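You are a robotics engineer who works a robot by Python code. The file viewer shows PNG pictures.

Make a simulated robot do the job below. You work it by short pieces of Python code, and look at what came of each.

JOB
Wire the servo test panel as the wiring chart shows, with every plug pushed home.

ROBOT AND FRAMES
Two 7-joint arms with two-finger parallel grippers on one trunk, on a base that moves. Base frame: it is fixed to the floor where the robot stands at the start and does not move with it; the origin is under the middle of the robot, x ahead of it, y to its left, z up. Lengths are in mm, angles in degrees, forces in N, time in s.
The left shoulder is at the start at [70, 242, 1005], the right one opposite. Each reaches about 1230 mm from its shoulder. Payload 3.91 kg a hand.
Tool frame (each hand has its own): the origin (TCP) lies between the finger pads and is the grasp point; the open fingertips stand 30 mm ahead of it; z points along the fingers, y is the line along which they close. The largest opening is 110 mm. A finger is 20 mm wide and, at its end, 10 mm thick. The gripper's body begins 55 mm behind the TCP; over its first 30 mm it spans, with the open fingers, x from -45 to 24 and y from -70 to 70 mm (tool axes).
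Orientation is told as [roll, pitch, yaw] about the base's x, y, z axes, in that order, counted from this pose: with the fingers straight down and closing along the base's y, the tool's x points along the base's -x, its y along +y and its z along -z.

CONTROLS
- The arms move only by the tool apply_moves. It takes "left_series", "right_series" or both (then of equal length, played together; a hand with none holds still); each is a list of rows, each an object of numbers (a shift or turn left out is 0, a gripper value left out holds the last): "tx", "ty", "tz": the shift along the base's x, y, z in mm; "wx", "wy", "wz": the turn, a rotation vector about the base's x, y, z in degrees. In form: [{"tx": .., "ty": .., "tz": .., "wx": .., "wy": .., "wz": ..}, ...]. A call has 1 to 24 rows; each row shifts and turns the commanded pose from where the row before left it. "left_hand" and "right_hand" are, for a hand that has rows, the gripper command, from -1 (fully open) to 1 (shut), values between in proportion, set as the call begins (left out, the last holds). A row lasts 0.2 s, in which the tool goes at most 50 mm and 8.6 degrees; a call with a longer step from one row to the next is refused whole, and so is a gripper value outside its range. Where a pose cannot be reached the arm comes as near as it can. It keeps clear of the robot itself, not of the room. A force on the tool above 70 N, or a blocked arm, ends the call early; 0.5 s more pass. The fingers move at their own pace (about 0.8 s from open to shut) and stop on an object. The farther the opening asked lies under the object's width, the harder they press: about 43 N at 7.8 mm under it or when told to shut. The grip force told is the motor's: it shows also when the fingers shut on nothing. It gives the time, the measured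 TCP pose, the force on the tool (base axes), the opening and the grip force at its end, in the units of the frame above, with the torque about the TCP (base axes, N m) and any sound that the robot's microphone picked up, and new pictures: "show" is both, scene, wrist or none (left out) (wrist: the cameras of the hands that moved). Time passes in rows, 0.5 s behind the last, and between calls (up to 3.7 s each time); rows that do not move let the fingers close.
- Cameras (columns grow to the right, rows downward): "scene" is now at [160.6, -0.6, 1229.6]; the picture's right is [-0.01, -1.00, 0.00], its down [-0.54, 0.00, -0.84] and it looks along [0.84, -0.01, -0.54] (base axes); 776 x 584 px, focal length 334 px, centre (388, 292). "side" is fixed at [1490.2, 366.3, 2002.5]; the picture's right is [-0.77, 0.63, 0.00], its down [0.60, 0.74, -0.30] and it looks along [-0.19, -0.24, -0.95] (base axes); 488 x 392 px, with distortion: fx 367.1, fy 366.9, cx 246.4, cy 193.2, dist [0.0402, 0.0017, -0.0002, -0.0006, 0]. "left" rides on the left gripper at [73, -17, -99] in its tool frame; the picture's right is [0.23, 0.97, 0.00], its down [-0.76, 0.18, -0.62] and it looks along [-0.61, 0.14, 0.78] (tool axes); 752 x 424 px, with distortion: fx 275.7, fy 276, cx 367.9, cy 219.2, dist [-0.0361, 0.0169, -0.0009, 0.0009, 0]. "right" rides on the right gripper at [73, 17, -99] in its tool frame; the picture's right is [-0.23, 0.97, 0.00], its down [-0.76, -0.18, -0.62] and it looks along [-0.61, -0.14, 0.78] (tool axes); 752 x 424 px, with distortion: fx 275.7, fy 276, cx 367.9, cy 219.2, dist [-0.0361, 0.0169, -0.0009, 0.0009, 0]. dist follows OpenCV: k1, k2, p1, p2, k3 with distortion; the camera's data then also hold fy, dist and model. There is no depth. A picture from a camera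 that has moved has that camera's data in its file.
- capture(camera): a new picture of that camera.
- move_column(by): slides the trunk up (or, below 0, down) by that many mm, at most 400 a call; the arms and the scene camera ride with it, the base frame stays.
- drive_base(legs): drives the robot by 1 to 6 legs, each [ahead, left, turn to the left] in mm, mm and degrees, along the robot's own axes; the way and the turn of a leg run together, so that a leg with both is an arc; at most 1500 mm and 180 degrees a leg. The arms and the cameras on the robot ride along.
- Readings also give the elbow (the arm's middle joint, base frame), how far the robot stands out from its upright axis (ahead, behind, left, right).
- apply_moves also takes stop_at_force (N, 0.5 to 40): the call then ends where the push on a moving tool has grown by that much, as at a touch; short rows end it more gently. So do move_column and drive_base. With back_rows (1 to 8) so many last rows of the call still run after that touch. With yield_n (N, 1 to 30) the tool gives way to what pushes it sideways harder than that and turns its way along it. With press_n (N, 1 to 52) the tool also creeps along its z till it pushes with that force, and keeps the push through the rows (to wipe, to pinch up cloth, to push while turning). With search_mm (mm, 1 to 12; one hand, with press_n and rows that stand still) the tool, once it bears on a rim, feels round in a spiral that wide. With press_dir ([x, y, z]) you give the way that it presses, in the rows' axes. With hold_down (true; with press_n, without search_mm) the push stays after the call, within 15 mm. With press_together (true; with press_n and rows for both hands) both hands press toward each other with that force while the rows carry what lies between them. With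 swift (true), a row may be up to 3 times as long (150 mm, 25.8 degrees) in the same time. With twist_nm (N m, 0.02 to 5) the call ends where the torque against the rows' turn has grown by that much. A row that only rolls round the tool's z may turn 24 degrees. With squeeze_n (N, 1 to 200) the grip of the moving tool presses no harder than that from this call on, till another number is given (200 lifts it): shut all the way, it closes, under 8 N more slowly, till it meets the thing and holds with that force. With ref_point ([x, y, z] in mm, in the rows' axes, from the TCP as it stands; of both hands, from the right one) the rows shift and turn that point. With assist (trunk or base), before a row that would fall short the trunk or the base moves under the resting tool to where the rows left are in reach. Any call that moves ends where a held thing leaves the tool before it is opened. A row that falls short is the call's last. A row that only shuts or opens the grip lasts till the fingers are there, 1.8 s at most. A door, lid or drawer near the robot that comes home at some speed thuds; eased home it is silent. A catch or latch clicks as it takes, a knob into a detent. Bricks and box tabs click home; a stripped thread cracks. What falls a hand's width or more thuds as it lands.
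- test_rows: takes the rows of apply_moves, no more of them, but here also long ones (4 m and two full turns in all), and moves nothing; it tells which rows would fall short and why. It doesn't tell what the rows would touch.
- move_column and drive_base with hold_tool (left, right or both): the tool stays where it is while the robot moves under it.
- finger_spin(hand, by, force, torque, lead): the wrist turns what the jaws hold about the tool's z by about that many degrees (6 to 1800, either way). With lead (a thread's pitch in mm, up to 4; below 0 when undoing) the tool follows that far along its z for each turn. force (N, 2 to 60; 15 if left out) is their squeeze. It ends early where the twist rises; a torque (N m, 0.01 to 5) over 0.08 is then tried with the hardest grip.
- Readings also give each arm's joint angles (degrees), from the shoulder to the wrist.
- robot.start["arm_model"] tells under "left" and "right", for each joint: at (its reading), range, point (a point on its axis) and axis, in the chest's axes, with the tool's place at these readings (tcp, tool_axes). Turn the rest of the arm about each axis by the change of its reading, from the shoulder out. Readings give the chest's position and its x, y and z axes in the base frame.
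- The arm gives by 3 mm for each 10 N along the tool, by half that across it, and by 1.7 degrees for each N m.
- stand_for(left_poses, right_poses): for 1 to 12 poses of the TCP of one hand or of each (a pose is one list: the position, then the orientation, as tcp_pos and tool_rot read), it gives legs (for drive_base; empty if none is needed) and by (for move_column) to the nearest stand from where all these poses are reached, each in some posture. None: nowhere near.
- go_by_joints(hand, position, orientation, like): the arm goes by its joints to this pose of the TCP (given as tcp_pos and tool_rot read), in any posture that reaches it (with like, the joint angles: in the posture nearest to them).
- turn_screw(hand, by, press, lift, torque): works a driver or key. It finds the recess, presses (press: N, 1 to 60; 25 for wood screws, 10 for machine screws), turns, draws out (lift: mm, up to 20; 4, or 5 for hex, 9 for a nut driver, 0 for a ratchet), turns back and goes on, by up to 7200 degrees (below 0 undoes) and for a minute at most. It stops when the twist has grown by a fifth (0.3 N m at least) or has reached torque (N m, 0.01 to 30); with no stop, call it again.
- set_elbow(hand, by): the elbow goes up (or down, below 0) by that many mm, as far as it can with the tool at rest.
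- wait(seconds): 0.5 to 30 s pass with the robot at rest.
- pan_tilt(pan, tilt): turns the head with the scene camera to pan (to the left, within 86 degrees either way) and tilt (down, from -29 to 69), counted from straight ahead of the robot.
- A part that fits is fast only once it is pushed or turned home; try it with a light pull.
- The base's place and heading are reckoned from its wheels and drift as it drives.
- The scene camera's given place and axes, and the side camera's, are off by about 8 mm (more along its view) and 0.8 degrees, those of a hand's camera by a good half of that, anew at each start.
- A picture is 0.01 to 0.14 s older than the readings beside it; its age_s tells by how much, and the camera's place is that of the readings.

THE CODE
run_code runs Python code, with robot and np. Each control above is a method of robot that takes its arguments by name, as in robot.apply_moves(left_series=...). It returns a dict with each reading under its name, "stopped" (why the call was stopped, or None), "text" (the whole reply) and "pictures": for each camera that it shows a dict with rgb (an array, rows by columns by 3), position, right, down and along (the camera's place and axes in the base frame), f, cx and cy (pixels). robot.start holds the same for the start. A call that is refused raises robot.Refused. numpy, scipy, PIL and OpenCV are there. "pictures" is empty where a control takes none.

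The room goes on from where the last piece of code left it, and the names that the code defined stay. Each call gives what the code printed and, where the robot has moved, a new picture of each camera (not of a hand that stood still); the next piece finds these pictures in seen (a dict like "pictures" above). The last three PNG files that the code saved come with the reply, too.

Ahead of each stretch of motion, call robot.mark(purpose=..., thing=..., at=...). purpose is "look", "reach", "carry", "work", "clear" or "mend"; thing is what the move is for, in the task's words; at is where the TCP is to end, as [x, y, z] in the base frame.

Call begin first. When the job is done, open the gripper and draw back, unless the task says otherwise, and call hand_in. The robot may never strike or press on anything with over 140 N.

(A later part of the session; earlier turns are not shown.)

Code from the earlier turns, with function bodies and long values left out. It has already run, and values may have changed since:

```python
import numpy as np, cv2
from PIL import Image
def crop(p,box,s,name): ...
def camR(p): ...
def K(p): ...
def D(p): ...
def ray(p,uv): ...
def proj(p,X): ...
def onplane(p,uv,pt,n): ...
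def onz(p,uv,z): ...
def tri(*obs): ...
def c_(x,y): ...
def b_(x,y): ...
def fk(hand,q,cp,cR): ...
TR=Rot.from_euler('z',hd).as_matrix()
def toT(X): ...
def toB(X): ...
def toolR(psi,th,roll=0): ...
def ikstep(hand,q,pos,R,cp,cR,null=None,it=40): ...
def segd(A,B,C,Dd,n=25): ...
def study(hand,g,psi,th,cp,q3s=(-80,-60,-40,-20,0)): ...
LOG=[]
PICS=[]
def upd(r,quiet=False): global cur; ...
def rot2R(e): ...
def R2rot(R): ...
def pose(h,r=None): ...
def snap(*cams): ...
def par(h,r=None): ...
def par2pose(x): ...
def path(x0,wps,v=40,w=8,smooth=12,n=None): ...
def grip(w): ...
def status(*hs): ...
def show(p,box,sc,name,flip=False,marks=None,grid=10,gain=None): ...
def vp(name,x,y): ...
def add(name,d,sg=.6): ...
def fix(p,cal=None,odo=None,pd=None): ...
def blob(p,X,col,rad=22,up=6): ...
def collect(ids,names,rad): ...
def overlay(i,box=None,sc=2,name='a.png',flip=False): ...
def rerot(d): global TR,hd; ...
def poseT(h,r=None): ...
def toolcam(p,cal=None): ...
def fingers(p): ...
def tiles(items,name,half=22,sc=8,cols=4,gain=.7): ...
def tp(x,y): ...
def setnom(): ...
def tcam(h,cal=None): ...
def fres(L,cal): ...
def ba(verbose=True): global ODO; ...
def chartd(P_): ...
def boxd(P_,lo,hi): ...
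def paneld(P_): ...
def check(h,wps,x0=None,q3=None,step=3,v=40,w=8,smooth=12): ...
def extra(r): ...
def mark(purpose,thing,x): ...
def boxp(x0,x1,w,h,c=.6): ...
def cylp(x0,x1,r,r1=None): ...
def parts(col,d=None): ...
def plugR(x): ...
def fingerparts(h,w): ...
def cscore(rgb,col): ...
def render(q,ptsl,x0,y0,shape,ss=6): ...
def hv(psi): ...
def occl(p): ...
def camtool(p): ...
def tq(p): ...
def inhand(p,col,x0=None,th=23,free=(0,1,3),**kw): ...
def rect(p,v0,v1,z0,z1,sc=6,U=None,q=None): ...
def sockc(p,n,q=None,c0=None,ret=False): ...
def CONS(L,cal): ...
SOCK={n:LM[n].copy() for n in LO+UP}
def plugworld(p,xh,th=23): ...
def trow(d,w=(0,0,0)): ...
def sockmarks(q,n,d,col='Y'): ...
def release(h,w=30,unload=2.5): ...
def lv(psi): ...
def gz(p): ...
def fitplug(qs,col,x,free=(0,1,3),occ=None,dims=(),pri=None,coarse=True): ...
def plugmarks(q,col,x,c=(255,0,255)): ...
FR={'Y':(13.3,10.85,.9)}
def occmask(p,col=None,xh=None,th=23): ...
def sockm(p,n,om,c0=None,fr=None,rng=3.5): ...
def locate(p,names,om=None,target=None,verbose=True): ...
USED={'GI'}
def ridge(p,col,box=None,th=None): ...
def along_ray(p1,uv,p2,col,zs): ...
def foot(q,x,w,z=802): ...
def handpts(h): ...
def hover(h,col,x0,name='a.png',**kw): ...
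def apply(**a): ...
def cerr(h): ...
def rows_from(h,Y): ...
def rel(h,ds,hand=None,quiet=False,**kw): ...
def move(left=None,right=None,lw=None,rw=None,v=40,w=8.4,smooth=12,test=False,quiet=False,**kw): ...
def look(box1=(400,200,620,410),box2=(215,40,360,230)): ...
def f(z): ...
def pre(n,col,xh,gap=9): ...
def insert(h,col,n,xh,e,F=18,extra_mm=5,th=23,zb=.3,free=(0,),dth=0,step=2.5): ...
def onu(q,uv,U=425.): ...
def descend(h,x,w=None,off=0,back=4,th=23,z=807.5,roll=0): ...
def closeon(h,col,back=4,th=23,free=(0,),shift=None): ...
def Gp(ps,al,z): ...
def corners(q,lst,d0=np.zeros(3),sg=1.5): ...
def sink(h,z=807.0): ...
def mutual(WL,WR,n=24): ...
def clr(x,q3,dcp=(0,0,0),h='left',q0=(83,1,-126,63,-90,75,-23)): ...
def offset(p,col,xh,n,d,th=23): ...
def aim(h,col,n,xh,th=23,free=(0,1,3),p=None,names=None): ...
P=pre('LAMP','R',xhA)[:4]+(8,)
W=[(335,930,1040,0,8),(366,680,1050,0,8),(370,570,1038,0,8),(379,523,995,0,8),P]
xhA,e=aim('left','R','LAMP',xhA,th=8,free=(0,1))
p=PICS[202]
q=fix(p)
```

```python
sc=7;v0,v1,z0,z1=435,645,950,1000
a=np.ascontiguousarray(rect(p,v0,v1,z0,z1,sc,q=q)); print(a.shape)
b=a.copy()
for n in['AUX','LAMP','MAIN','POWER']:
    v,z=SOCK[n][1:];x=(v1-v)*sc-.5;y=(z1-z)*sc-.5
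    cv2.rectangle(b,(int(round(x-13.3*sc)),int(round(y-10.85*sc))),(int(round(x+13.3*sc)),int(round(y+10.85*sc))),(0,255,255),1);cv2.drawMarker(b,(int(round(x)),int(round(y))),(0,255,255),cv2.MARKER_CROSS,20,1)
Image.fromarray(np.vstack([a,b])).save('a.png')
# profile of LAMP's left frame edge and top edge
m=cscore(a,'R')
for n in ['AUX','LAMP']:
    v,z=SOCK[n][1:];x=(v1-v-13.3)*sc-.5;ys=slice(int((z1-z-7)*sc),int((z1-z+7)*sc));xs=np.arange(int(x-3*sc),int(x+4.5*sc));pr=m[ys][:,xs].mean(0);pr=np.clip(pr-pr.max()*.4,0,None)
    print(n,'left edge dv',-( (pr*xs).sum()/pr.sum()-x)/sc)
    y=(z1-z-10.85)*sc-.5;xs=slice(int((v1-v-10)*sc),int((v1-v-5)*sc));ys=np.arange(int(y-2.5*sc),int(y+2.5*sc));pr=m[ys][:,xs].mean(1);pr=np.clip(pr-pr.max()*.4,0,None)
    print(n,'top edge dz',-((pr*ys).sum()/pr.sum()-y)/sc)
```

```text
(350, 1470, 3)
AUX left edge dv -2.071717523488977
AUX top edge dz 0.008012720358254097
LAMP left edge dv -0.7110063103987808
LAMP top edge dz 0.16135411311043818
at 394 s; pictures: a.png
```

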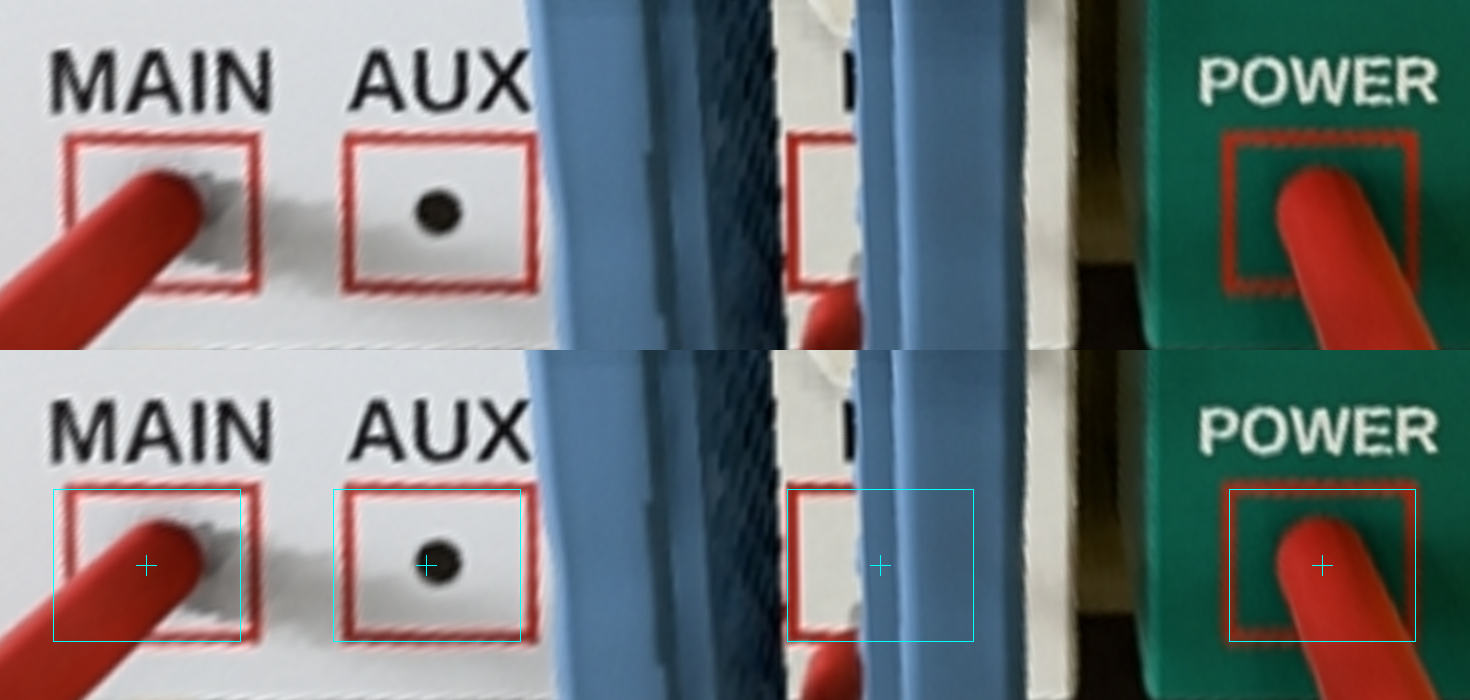

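```python
for r_ in LOG:
    if 'snap' in str(r_.get('heard','')):
        for h in('left','right'):
            g=par(h,r_)
            if g[0]>395 and abs(g[3])<5:
                n=min(SOCK,key=lambda n:np.linalg.norm(SOCK[n][1:]-g[1:3]));print(h,n,round(r_['t']),g,'d',(g[:3]-SOCK[n]).round(1),'F',(np.array(r_[h+'_ft_force'])@TR).round(1))
print(par('left'),xhA)
```

```text
right GI 40 [409.  236.7 861.4  -0.3  22.3  -0.3] d [-15.9   0.2   2.3] F [-15.2  -0.4   0.7]
right WO 60 [406.8  70.9 861.    0.   21.8   0.3] d [-18.2  -0.6   1.9] F [-14.1   1.9  -0.2]
right EO 108 [408.3 445.9 861.6   0.1  22.3   0. ] d [-16.6  -0.6   2.5] F [-11.1   3.   -1.3]
right WI 128 [406.5 111.2 861.8   0.3  22.4   0.3] d [-18.4  -0.3   2.7] F [-13.6   1.6   1.9]
left EI 144 [406.4 486.8 861.1  -0.   22.2   0.4] d [-18.6   0.3   1.9] F [-13.4   2.    2.6]
left SO 157 [411.4 320.7 860.6   0.4  23.4  -0.2] d [-13.5  -0.8   1.5] F [-13.7   1.3   0.2]
left BO 175 [408.2 571.2 860.8  -0.1  22.7  -0.3] d [-16.8  -0.3   1.6] F [-13.6  -0.2   4.3]
left SI 189 [403.2 360.3 862.6   0.1  22.3   0. ] d [-21.7  -1.2   3.5] F [-12.4   5.1   2.5]
left BI 204 [410.  610.9 860.   -0.1  22.6   0. ] d [-15.   -0.6   0.8] F [-13.1  -1.4   3.2]
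left BUS 219 [404.4 415.5 969.7  -0.2  22.6  -0.3] d [-20.6  -0.5   0.4] F [-16.9  -1.5   5.8]
left USB 241 [406.3 375.5 969.3   0.1  22.1   0.3] d [-18.7  -0.5   0. ] F [-15.5   2.2  -1.7]
left CAM 257 [403.6 146.4 969.    0.3  22.   -0.1] d [-21.4   0.5  -0.2] F [-13.4   2.4   1.5]
right TOUCH 274 [406.1 296.  970.6  -0.1  22.5   0. ] d [-18.9   0.1   1.3] F [-13.5   0.5  -1.9]
right PAD 294 [407.1 227.  972.5   0.2  22.7  -0.1] d [-17.9   1.    3.3] F [-6.2 -1.2  0.9]
left STOP 321 [406.9 335.8 971.6   0.2  22.6   0.2] d [-18.   -0.1   2.4] F [-13.3   3.9   3.5]
left SW 342 [403.7  66.  971.9   0.2  22.5   0.4] d [-21.3   0.2   2.6] F [-12.6   6.5   2.7]
right POWER 366 [405.9 456.  969.9   0.3  22.7  -0.2] d [-19.1  -0.1   0.7] F [-14.6   3.6   0.4]
left MAIN 369 [407.4 622.5 971.3  -0.1  22.6  -0.6] d [-17.5  -1.5   2.1] F [-5.8  1.2  2.2]
right POWER 369 [405.9 456.  969.9   0.5  22.4  -0.1] d [-19.1  -0.1   0.8] F [-6.   1.2  0.7]
[389.4 519.6 970.9  -0.1   7.9  -0.2] [ 3.6  0.1 -0.6  0.   0.   0. ]
at 394 s; pictures: none, as the robot has not moved
```

```python
e=np.array([7.5,-1.35,-0.05])
xhA,e2=insert('left','R','LAMP',xhA,e,zb=.2,extra_mm=4.5,th=8)
print(LOG[-1].get('heard'))
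```

```text
>> heard: snap
  >> stops so far: 1, the hardest at 113 N
left t396 G [406.1 519.6 971.4   0.4   7.6   0.4] F [-10.6   7.4   2.1] w 11.3 42.9 q [  92.   30. -114.  114. -107.   68.  -91.] elb [ 295.  976. 1385.]
moved [16.7  0.   0.6  0.5 -0.3  0.6] expected 15.8 torque [0.21, 0.2, 0.16]
pic 205 in hand [ 3.1  0.1 -0.6  0.   0.   0. ]
    AUX [-0.5, 1.38] score 0.92 vis 43 53
panel shift [0.68, 0.01, 0.65]
tip [433.4 520.1 970.8] socket-tip [-7.76, -0.9, -0.97] plug ypr [0.4 0.5 0.2]
snap
at 396 s; pictures: scene, left, side, a.png
```

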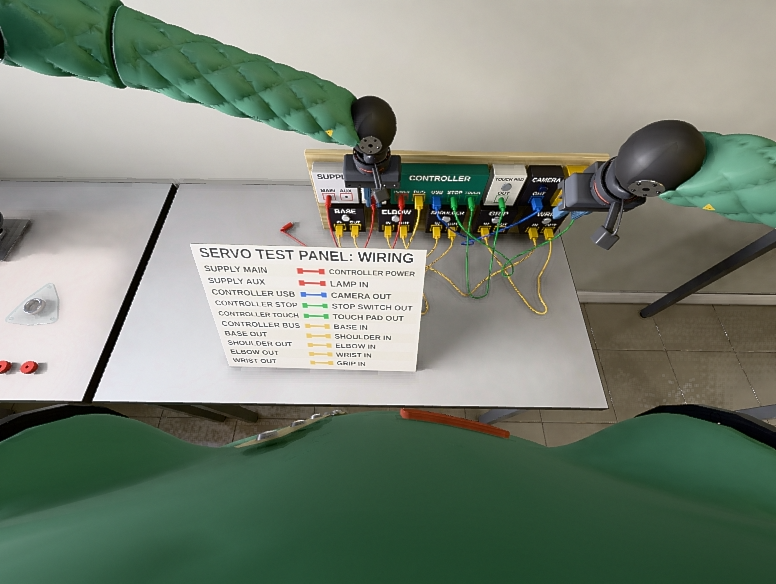

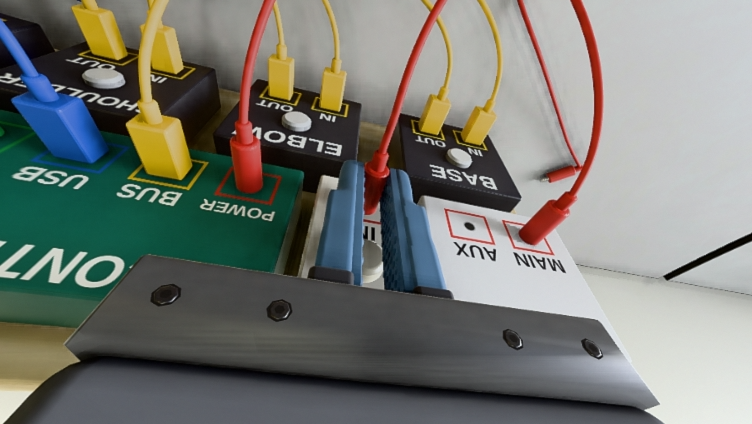

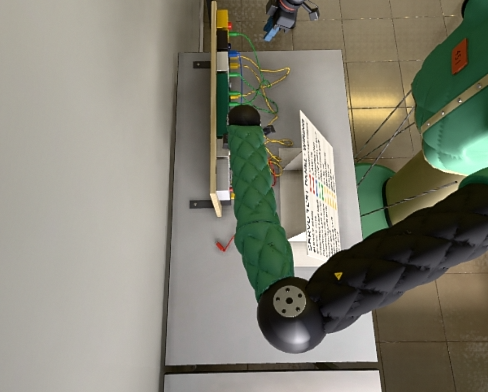

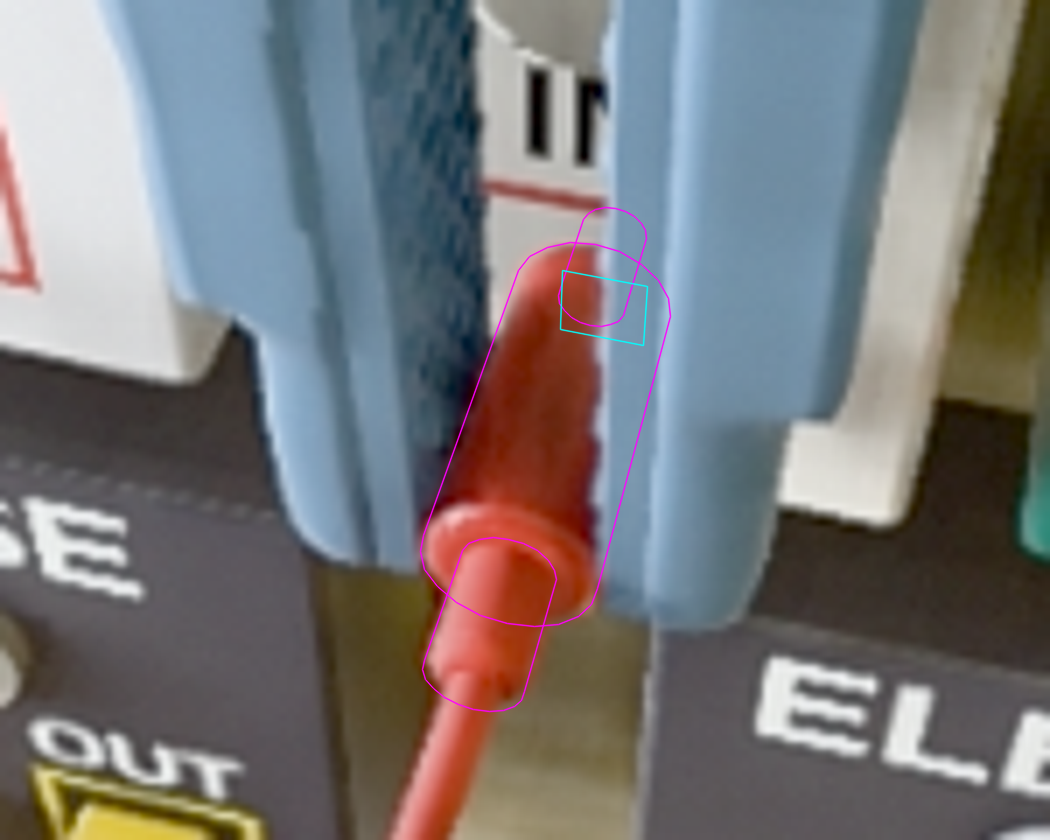

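```python
USED.add('LAMP')
a=snap('scene','side','left');qs=[fix(k) for k in a]
g0=onz(qs[1],(220.5,245.5),806.7);print(g0)
xF=fitplug(qs[:2],'R',(g0[0],g0[1],806.7,-48));print(xF)
xF2=fitplug(qs[2:],'R',xF);print(xF2)
show(a[1],(195,215,265,275),12,'b.png',marks=plugmarks(qs[1],'R',xF));show(a[0],(265,205,325,255),14,'c.png',marks=plugmarks(qs[0],'R',xF))
ps_=-42;g=xF[:3]-4*hv(ps_)
W=[(385,520,992,0,9),(368,530,1045,0,12),(366,640,1052,-10,17),(392,750,1020,-28,21),(g[0]-6,g[1]+8,900,ps_,23),(g[0],g[1],850,ps_,23)]
check('left',W+[(g[0],g[1],807,ps_,23)],step=2,v=40);move(left=W+[(g[0],g[1],807,ps_,23)],test=True)
```

```text
[461.3 766.  806.7]
[463.6 768.4 806.7 -41.5   0.    0. ]
[464.6 769.7 806.7 -48.7   0.    0. ]
0 [393. 520. 985.   0.   9.   0.] [  92.   30. -114.  116. -108.   68.  -91.] 28 61 28 150 129
2 [ 368.  542. 1045.   -1.   13.    0.] [  98.   34. -114.  124. -109.   70.  -88.] 20 79 95 174 196
4 [ 366.  619. 1051.   -8.   16.    0.] [  97.   45. -114.  128. -115.   68. -100.] 16 74 103 168 206
6 [ 379.  694. 1036.  -19.   19.    0.] [  95.   55. -114.  128. -118.   62. -119.] 16 58 95 151 212
8 [ 400.  753. 1004.  -30.   21.    0.] [  92.   62. -114.  124. -117.   54. -140.] 20 46 86 126 216
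10 [435. 770. 937. -38.  22.   0.] [  86.   60. -114.  116. -115.   45. -154.] 18 80 76 101 182
12 [459. 774. 865. -42.  23.   0.] [  80.   57. -114.  108. -115.   39. -161.] 11 119 71 90 159
14 [461. 771. 807. -42.  23.   0.] [  76.   54. -114.  103. -118.   36. -160.] 12 126 68 79 154
min: joint margin, hand-chart, hand-panel, forearm-chart, forearm-panel [ 11  46  28  79 129]
15 every row is in reach
at 396 s; pictures: scene, side, b.png, c.png
```

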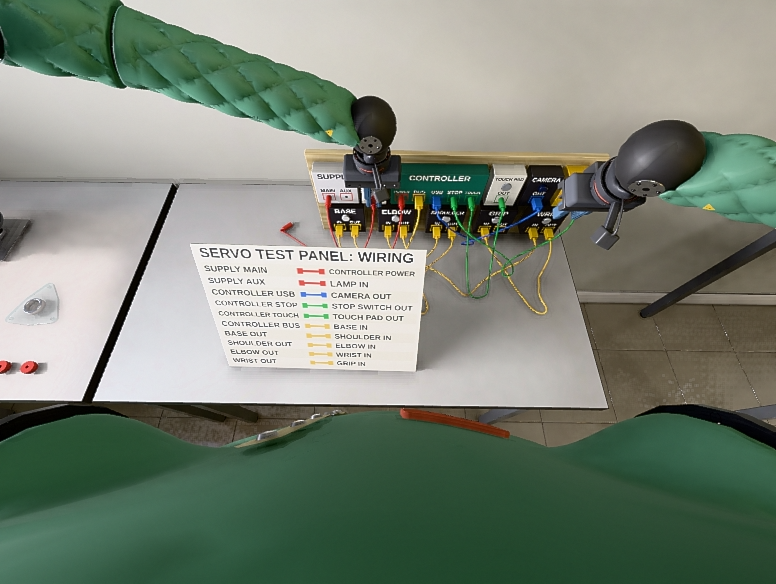

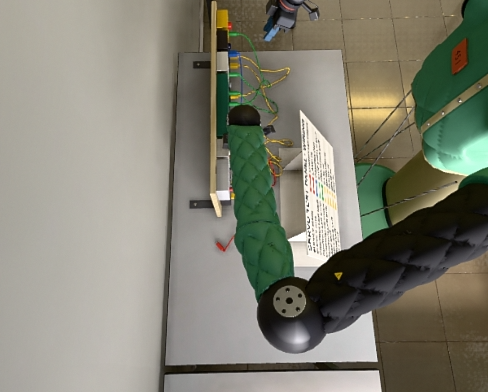

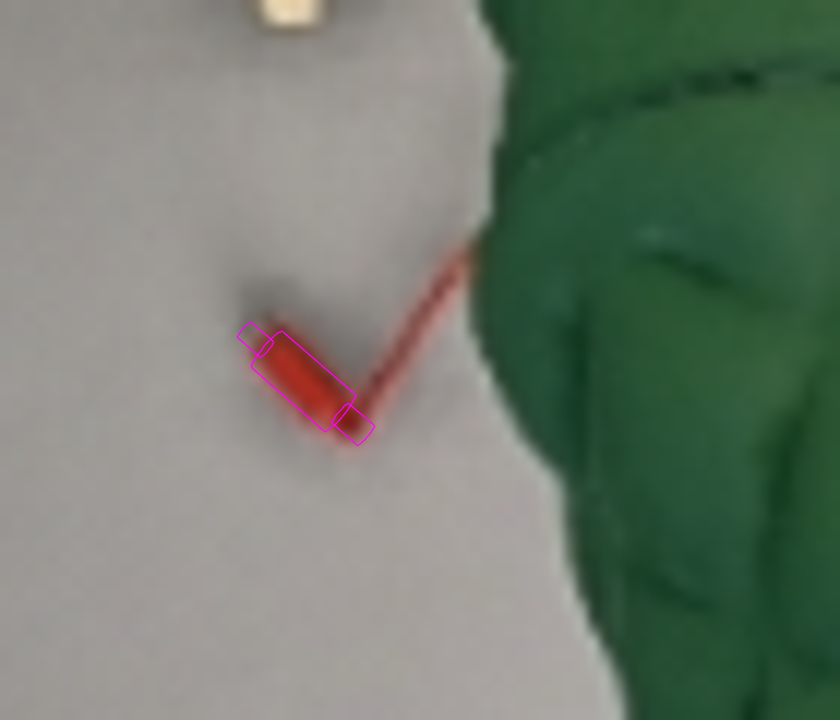

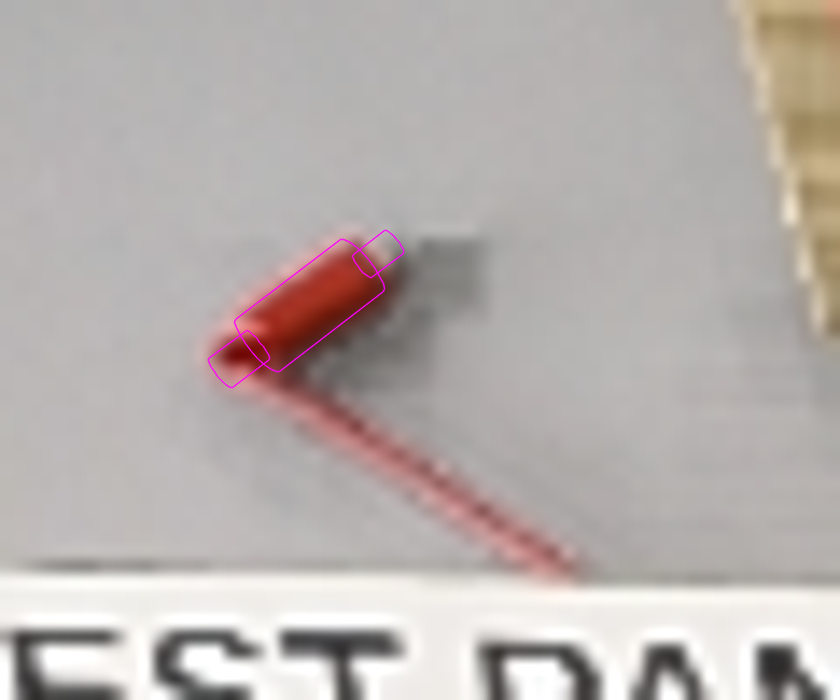

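```python
mark('clear','red plug in LAMP IN',(368,530,1045,0,12))
release('left',25)
ps_=-45;g=np.array([464.3,769.3])-3*hv(ps_)[:2]
W=[(388,520,992,0,9),(370,535,1045,0,12),(370,640,1052,-10,17),(400,750,1020,-28,21),(g[0]-6,g[1]+5,900,ps_,23),(g[0],g[1],850,ps_,23)]
mark('reach','last red plug, for SUPPLY AUX',(g[0],g[1],807,ps_,23))
r=move(left=W,v=40)
xF=hover('left','R',(464.3,769.3,-47))
```

```text
>> stops so far: 1, the hardest at 113 N
  >> stops so far: 1, the hardest at 113 N
left t401 G [460.8 773.5 849.6 -44.9  22.9  -0.3] F [ 0.4  0.3 -0.8] w 25.2 0.2 q [  90.   53. -128.  107. -113.   32. -160.] elb [ 150. 1150. 1356.]
   err [array([-1.1,  1.6, -0.3])]
pic 209 plug [463.2 767.  806.7 -47.1   0.    0. ]
at 401 s; pictures: scene, left, side, a.png
```

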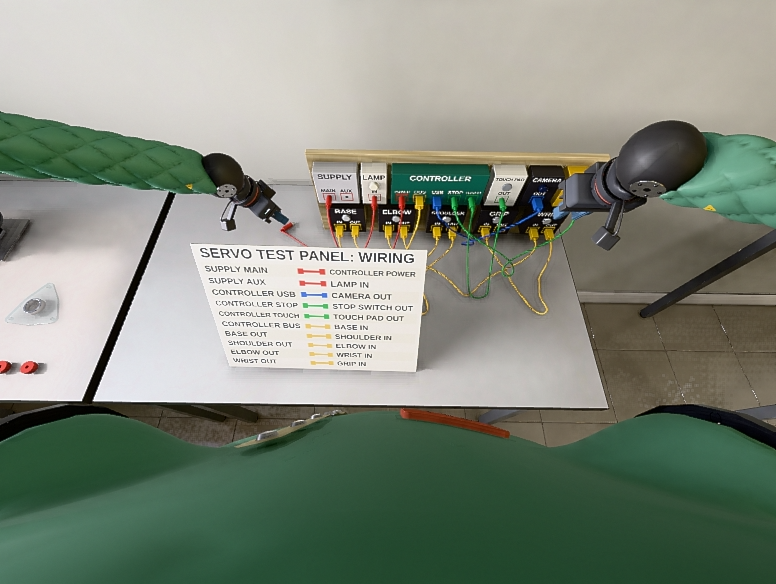

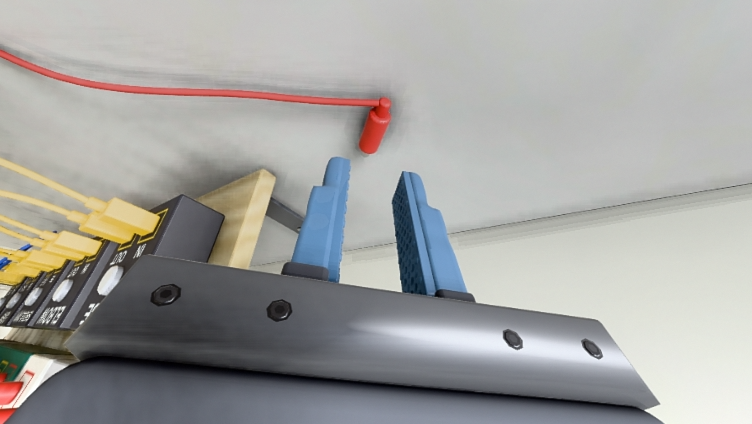

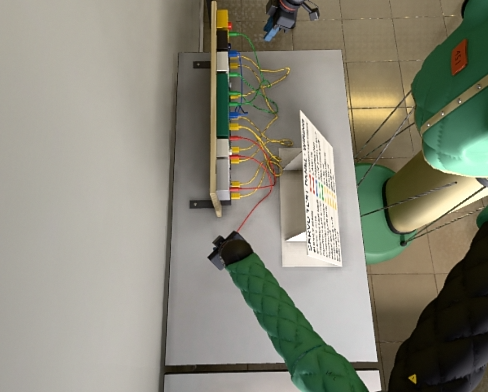

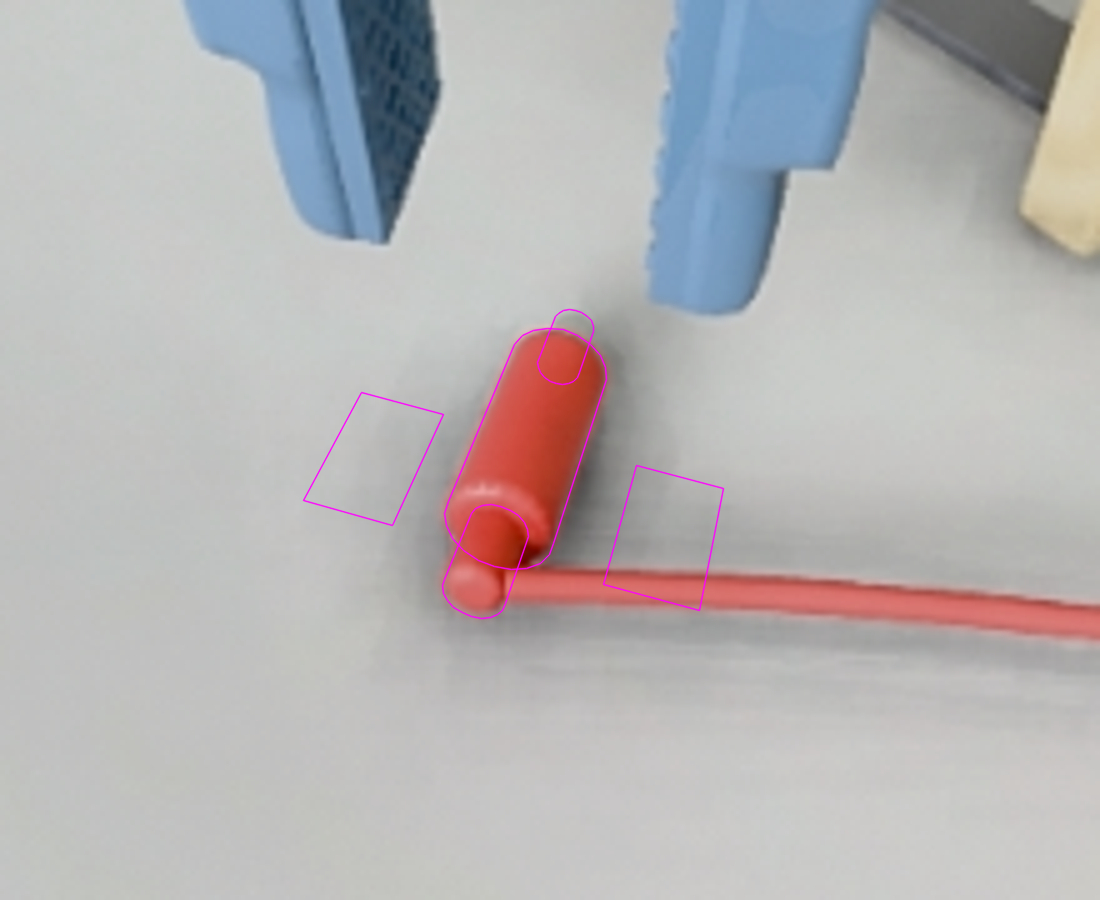

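```python
q=fix(PICS[209])
for px in[(560,585),(640,588),(720,592)]:
    X=onz(q,vp('a.png',*px),804.5)-xF[:3];print(round(X@hv(xF[3]),1),round(X@lv(xF[3]),1))
x=xF.copy();x[3]=-46
ok=descend('left',x,w=21,back=2.5,z=807.3);print(ok)
if ok:
    xh=closeon('left','R',back=2.5,shift=sink('left',807.2))
```

```text
-16.9 -8.3
-14.4 -16.8
-12.1 -25.5
  >> stops so far: 1, the hardest at 113 N
left t403 G [461.3 769.3 806.3 -46.   22.7   0.3] F [3.2 1.1 3.1] w 21.0 0.1 q [  86.   51. -127.  104. -116.   30. -159.] elb [ 161. 1139. 1330.]
False
at 403 s; pictures: scene, left, side
```

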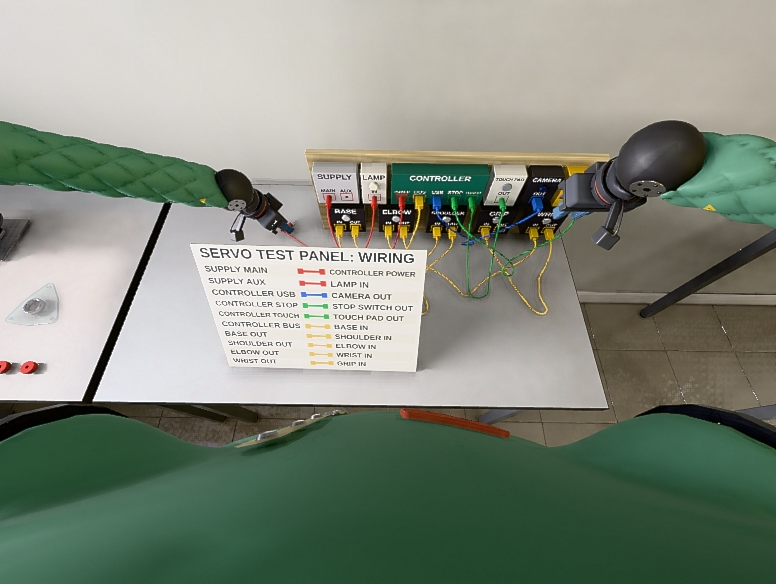

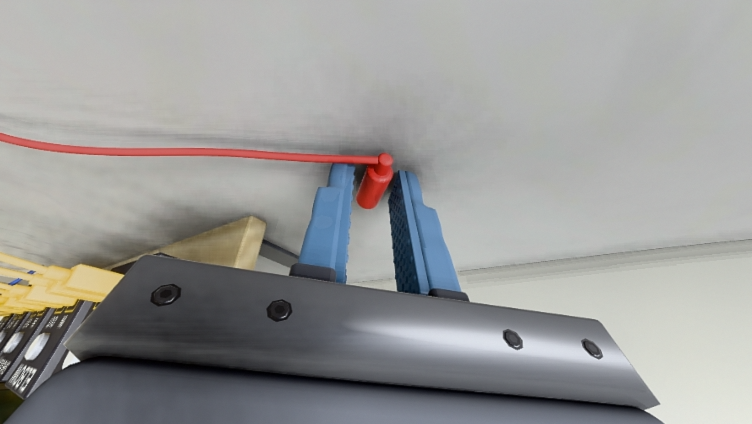

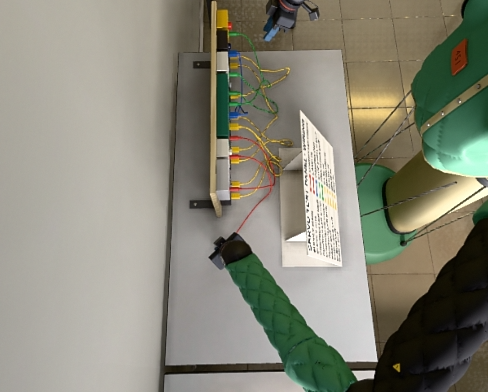

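```python
xh=closeon('left','R',back=2.5,shift=np.array([0,0,.8]))
xhB=xh.copy();P=pre('AUX','R',xhB);P=(P[0],P[1]-1.0,P[2],0,23);print(P)
W=[(455,772,850,-44,23),(410,760,980,-25,22),(372,690,1048,-6,20),(368,600,1042,0,19),(379,585,992,0,21),P]
check('left',W,step=2,v=38);move(left=W,v=38,test=True)
```

```text
>> stops so far: 1, the hardest at 113 N
left t404 G [461.1 767.4 806.7 -46.   22.7   0.3] F [-0.8  0.1  0.8] w 11.1 42.9 q [  85.   51. -127.  104. -116.   30. -159.] elb [ 161. 1139. 1330.]
pic 210 in hand [1.  0.  0.1 0.  0.  0. ]
(np.float64(392.3136696255829), np.float64(583.0), np.float64(969.6420450063056), 0, 23)
1 [452. 771. 858. -43.  23.   0.] [  89.   54. -127.  108. -116.   33. -156.] 16 113 73 89 158
3 [429. 765. 924. -33.  22.   0.] [  95.   56. -127.  117. -120.   41. -140.] 20 75 69 90 174
5 [406. 752. 987. -23.  22.   0.] [ 101.   57. -127.  124. -121.   49. -126.] 20 38 69 116 201
7 [ 381.  706. 1033.  -10.   20.    0.] [ 105.   52. -127.  129. -121.   58. -105.] 15 51 91 148 214
9 [ 370.  643. 1045.   -3.   19.    0.] [ 107.   43. -127.  130. -119.   61.  -89.] 14 61 101 161 209
11 [ 374.  593. 1017.   -0.   20.    0.] [ 104.   35. -127.  127. -121.   62.  -79.] 17 37 75 138 180
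13 [392. 583. 970.   0.  23.   0.] [  99.   33. -127.  123. -129.   62.  -76.] 20 20 30 98 134
min: joint margin, hand-chart, hand-panel, forearm-chart, forearm-panel [ 13  18  30  87 134]
14 every row is in reach
at 404 s; pictures: scene, left, side, h.png
```

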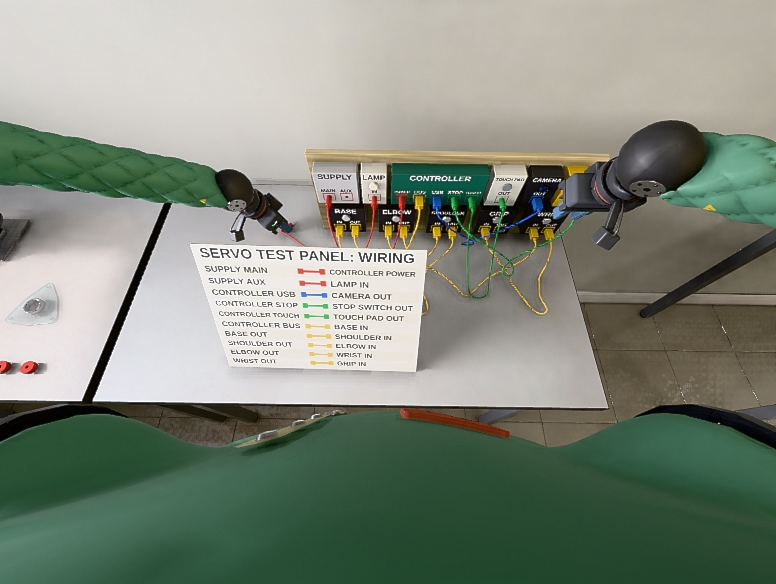

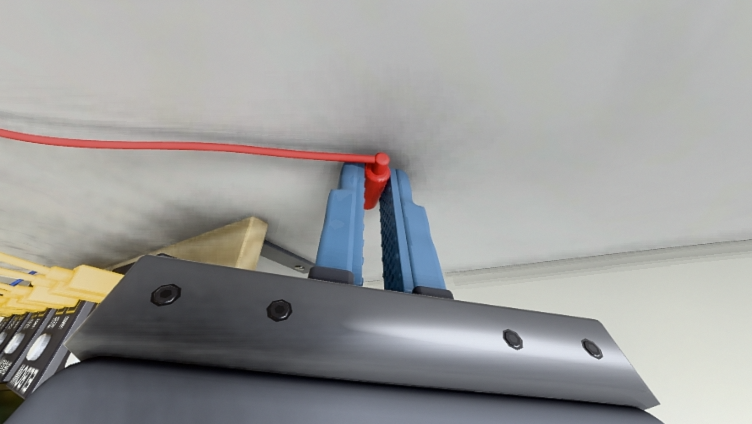

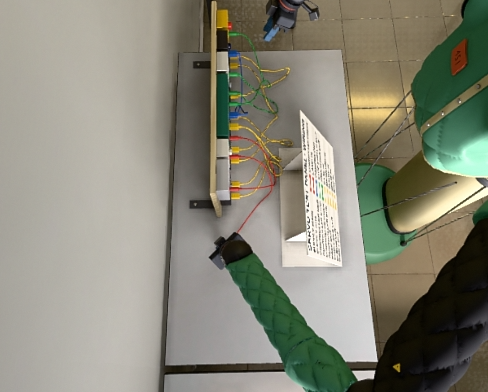

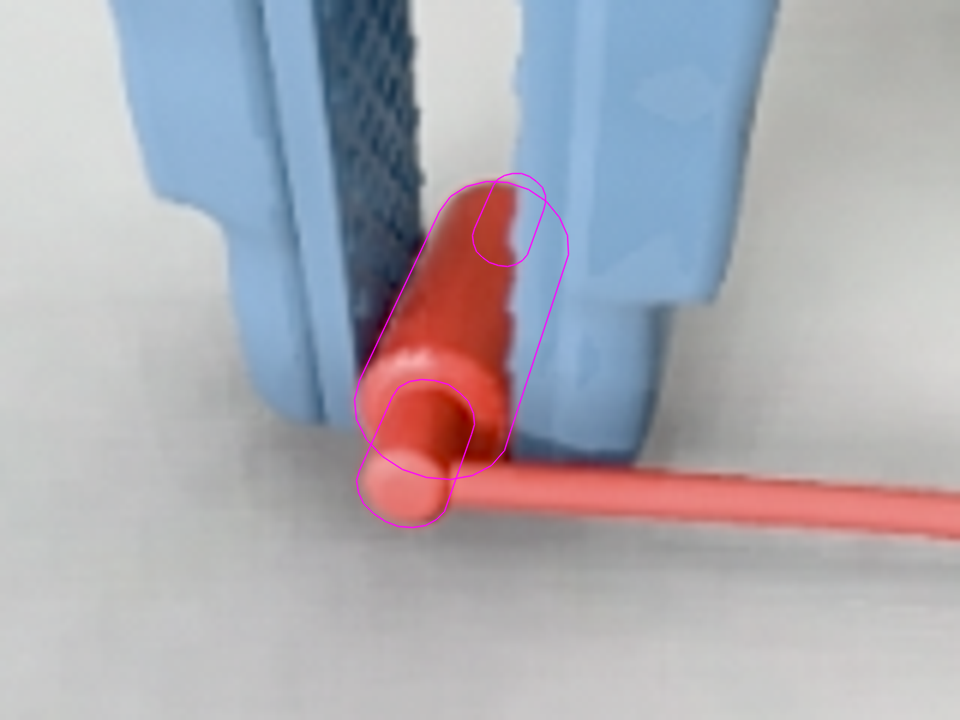

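```python
mark('carry','red plug to SUPPLY AUX',P)
r=move(left=W,v=38)
xhB,e=aim('left','R','AUX',xhB,free=(0,1))
p=PICS[-1];q=fix(p)
for n in['AUX','LAMP','MAIN','POWER']:
    print(n,sockm(p,n,occmask(p,'R',xhB,23)))
sc=7;v0,v1,z0,z1=435,645,950,1000
a=np.ascontiguousarray(rect(p,v0,v1,z0,z1,sc,q=q));b=a.copy()
for n in['AUX','LAMP','MAIN','POWER']:
    v,z=SOCK[n][1:];x=(v1-v)*sc-.5;y=(z1-z)*sc-.5
    cv2.rectangle(b,(int(round(x-13.3*sc)),int(round(y-10.85*sc))),(int(round(x+13.3*sc)),int(round(y+10.85*sc))),(0,255,255),1);cv2.drawMarker(b,(int(round(x)),int(round(y))),(0,255,255),cv2.MARKER_CROSS,20,1)
Image.fromarray(np.vstack([a,b])).save('b.png')
m=cscore(a,'R')
for n in ['AUX','LAMP','MAIN']:
    v,z=SOCK[n][1:]
    for s_ in(1,-1):
        x=(v1-v-s_*13.3)*sc-.5;ys=slice(int((z1-z-8)*sc),int((z1-z-2)*sc));xs=np.arange(int(x-3*sc),int(x+4*sc));pr=m[ys][:,xs].mean(0);mx=pr.max();pr=np.clip(pr-mx*.4,0,None)
        print(n,'edge',s_,'dv %.2f'%(-((pr*xs).sum()/pr.sum()-x)/sc),round(float(mx),2))
    y=(z1-z-10.85)*sc-.5;xs=slice(int((v1-v-10)*sc),int((v1-v-5)*sc));ys=np.arange(int(y-2.5*sc),int(y+2.5*sc));pr=m[ys][:,xs].mean(1);pr=np.clip(pr-pr.max()*.4,0,None)
    print(n,'top edge dz %.2f'%(-((pr*ys).sum()/pr.sum()-y)/sc))
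```

```text
>> stops so far: 1, the hardest at 113 N
left t408 G [390.9 581.8 970.5  -0.   23.3  -0.1] F [-1.  -0.3 -1.1] w 11.1 43.1 q [  90.   38. -115.  125. -131.   70.  -83.] elb [ 247. 1047. 1359.]
   err [array([-1.3, -1.1,  0.7])]
pic 211 in hand [ 1.1 -0.1  0.1  0.   0.   0. ]
no socket found
tip [416.8 581.  971.4] socket-tip [8.14, 2.96, -2.14] plug ypr [-0.1 -0.2 -0.4]
AUX None
LAMP (array([519.1, 970.7]), 0.262594997882843, np.float64(43.42369477911647), np.float64(53.463855421686745))
MAIN (array([622.4, 970.1]), 0.34134361147880554, np.float64(21.711847389558233), np.float64(19.850234270414994))
POWER (array([456.6, 970.8]), 0.280273973941803, np.float64(43.42369477911647), np.float64(53.463855421686745))
code190:18: RuntimeWarning: invalid value encountered in scalar divide
  print(n,'edge',s_,'dv %.2f'%(-((pr*xs).sum()/pr.sum()-x)/sc),round(float(mx),2))
AUX edge 1 dv nan -0.06
AUX edge -1 dv nan -0.27
AUX top edge dz 1.17
LAMP edge 1 dv -0.26 0.53
LAMP edge -1 dv 0.02 0.49
LAMP top edge dz 1.44
MAIN edge 1 dv -1.50 0.55
MAIN edge -1 dv nan -0.2
MAIN top edge dz 1.15
at 408 s; pictures: scene, left, side, a.png, b.png
```

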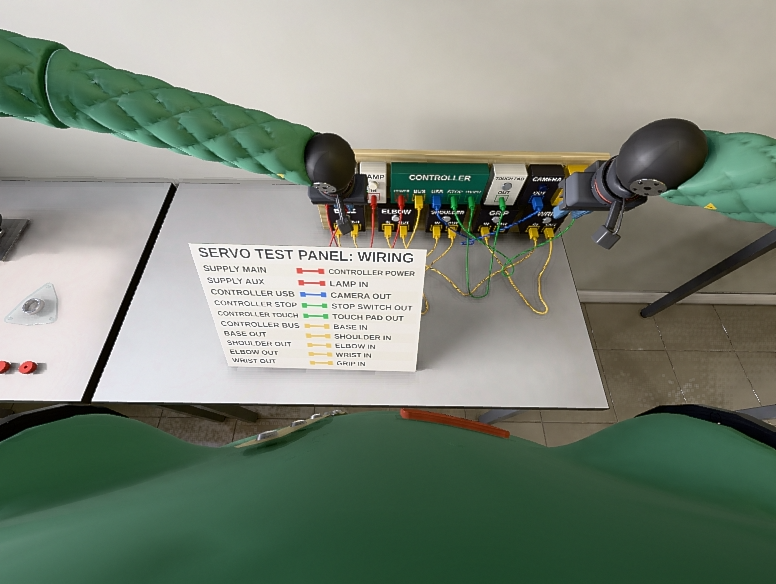

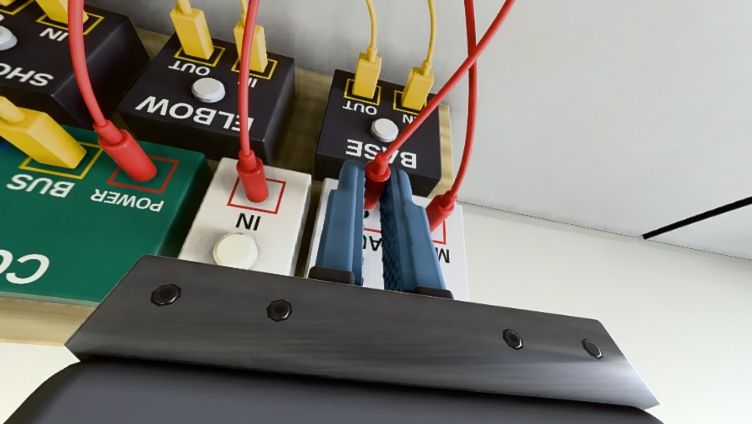

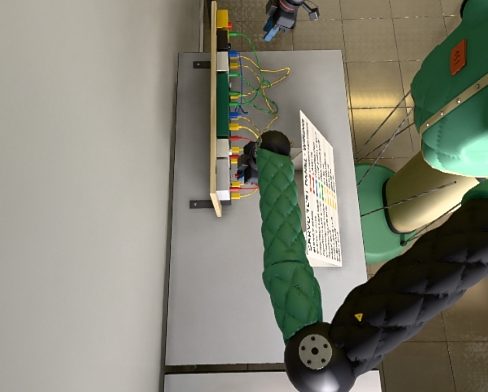

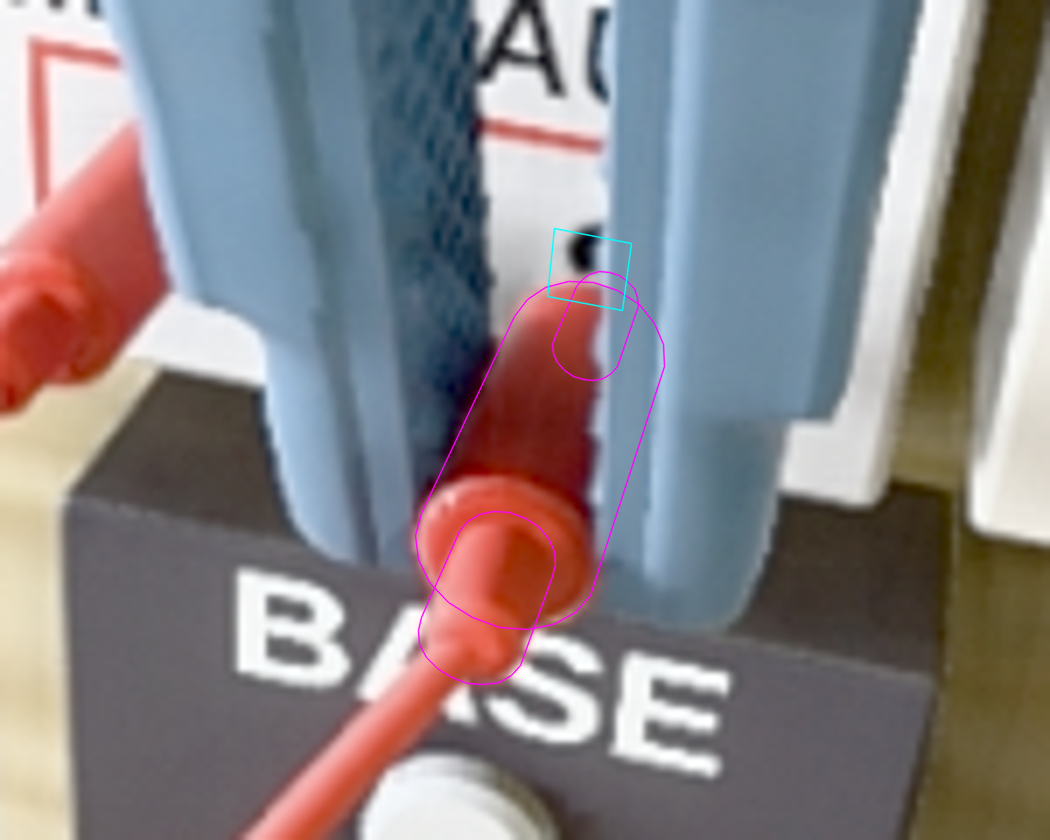

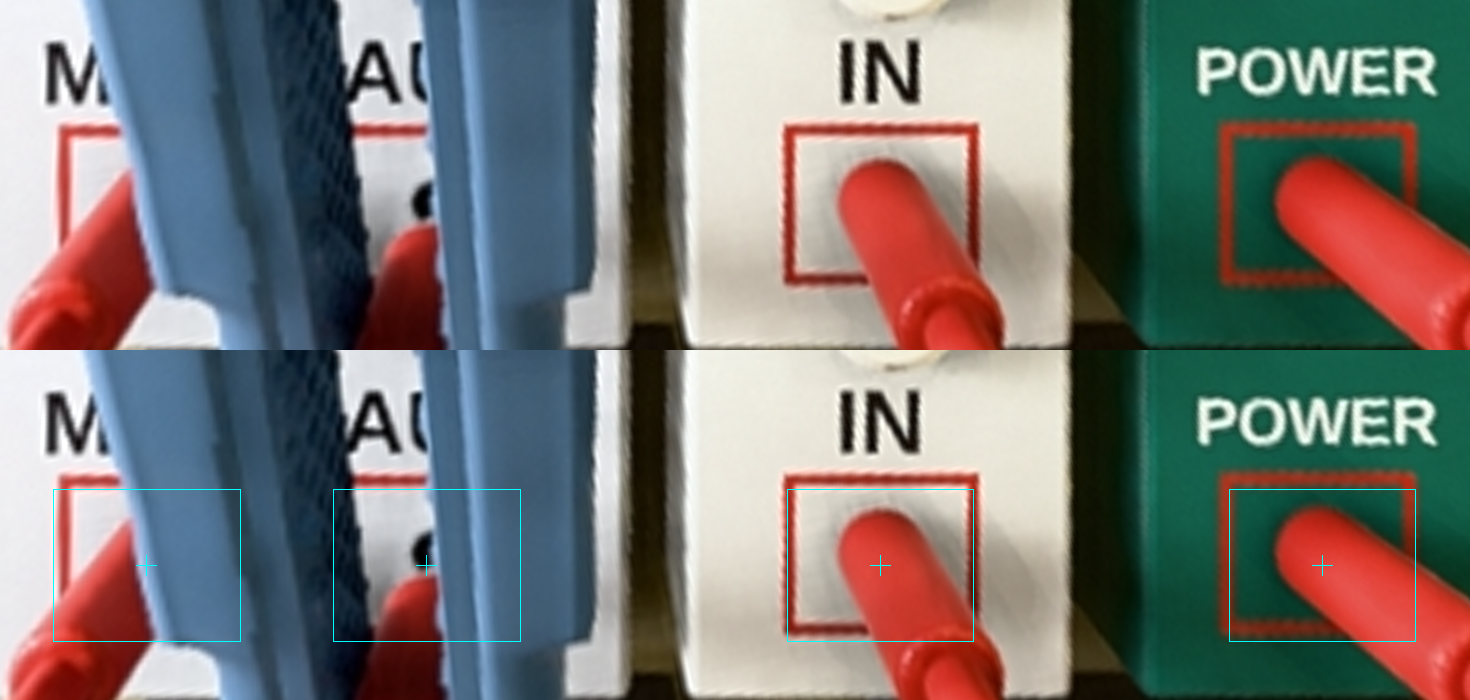

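```python
SOCK['AUX'][1]=582.7
e=np.array([8.1,1.6,-0.35])
xhB,e2=insert('left','R','AUX',xhB,e,zb=.2,extra_mm=5)
print(LOG[-1].get('heard'))
```

```text
>> heard: snap
  >> stops so far: 1, the hardest at 113 N
left t410 G [409.  583.7 970.2  -0.2  22.6  -0.3] F [-14.3  -2.4   3.4] w 11.1 43.0 q [  90.   38. -115.  123. -129.   69.  -85.] elb [ 250. 1049. 1359.]
moved [18.1  1.9 -0.3 -0.2 -0.7 -0.2] expected 16.4 torque [-0.07, 0.29, -0.05]
pic 212 in hand [ 0.9 -0.1  0.1  0.   0.   0. ]
no socket found
tip [431.8 584.5 970.3] socket-tip [-6.84, -1.76, -1.04] plug ypr [-0.3  0.4 -0.3]
snap
at 410 s; pictures: scene, left, side, a.png
```

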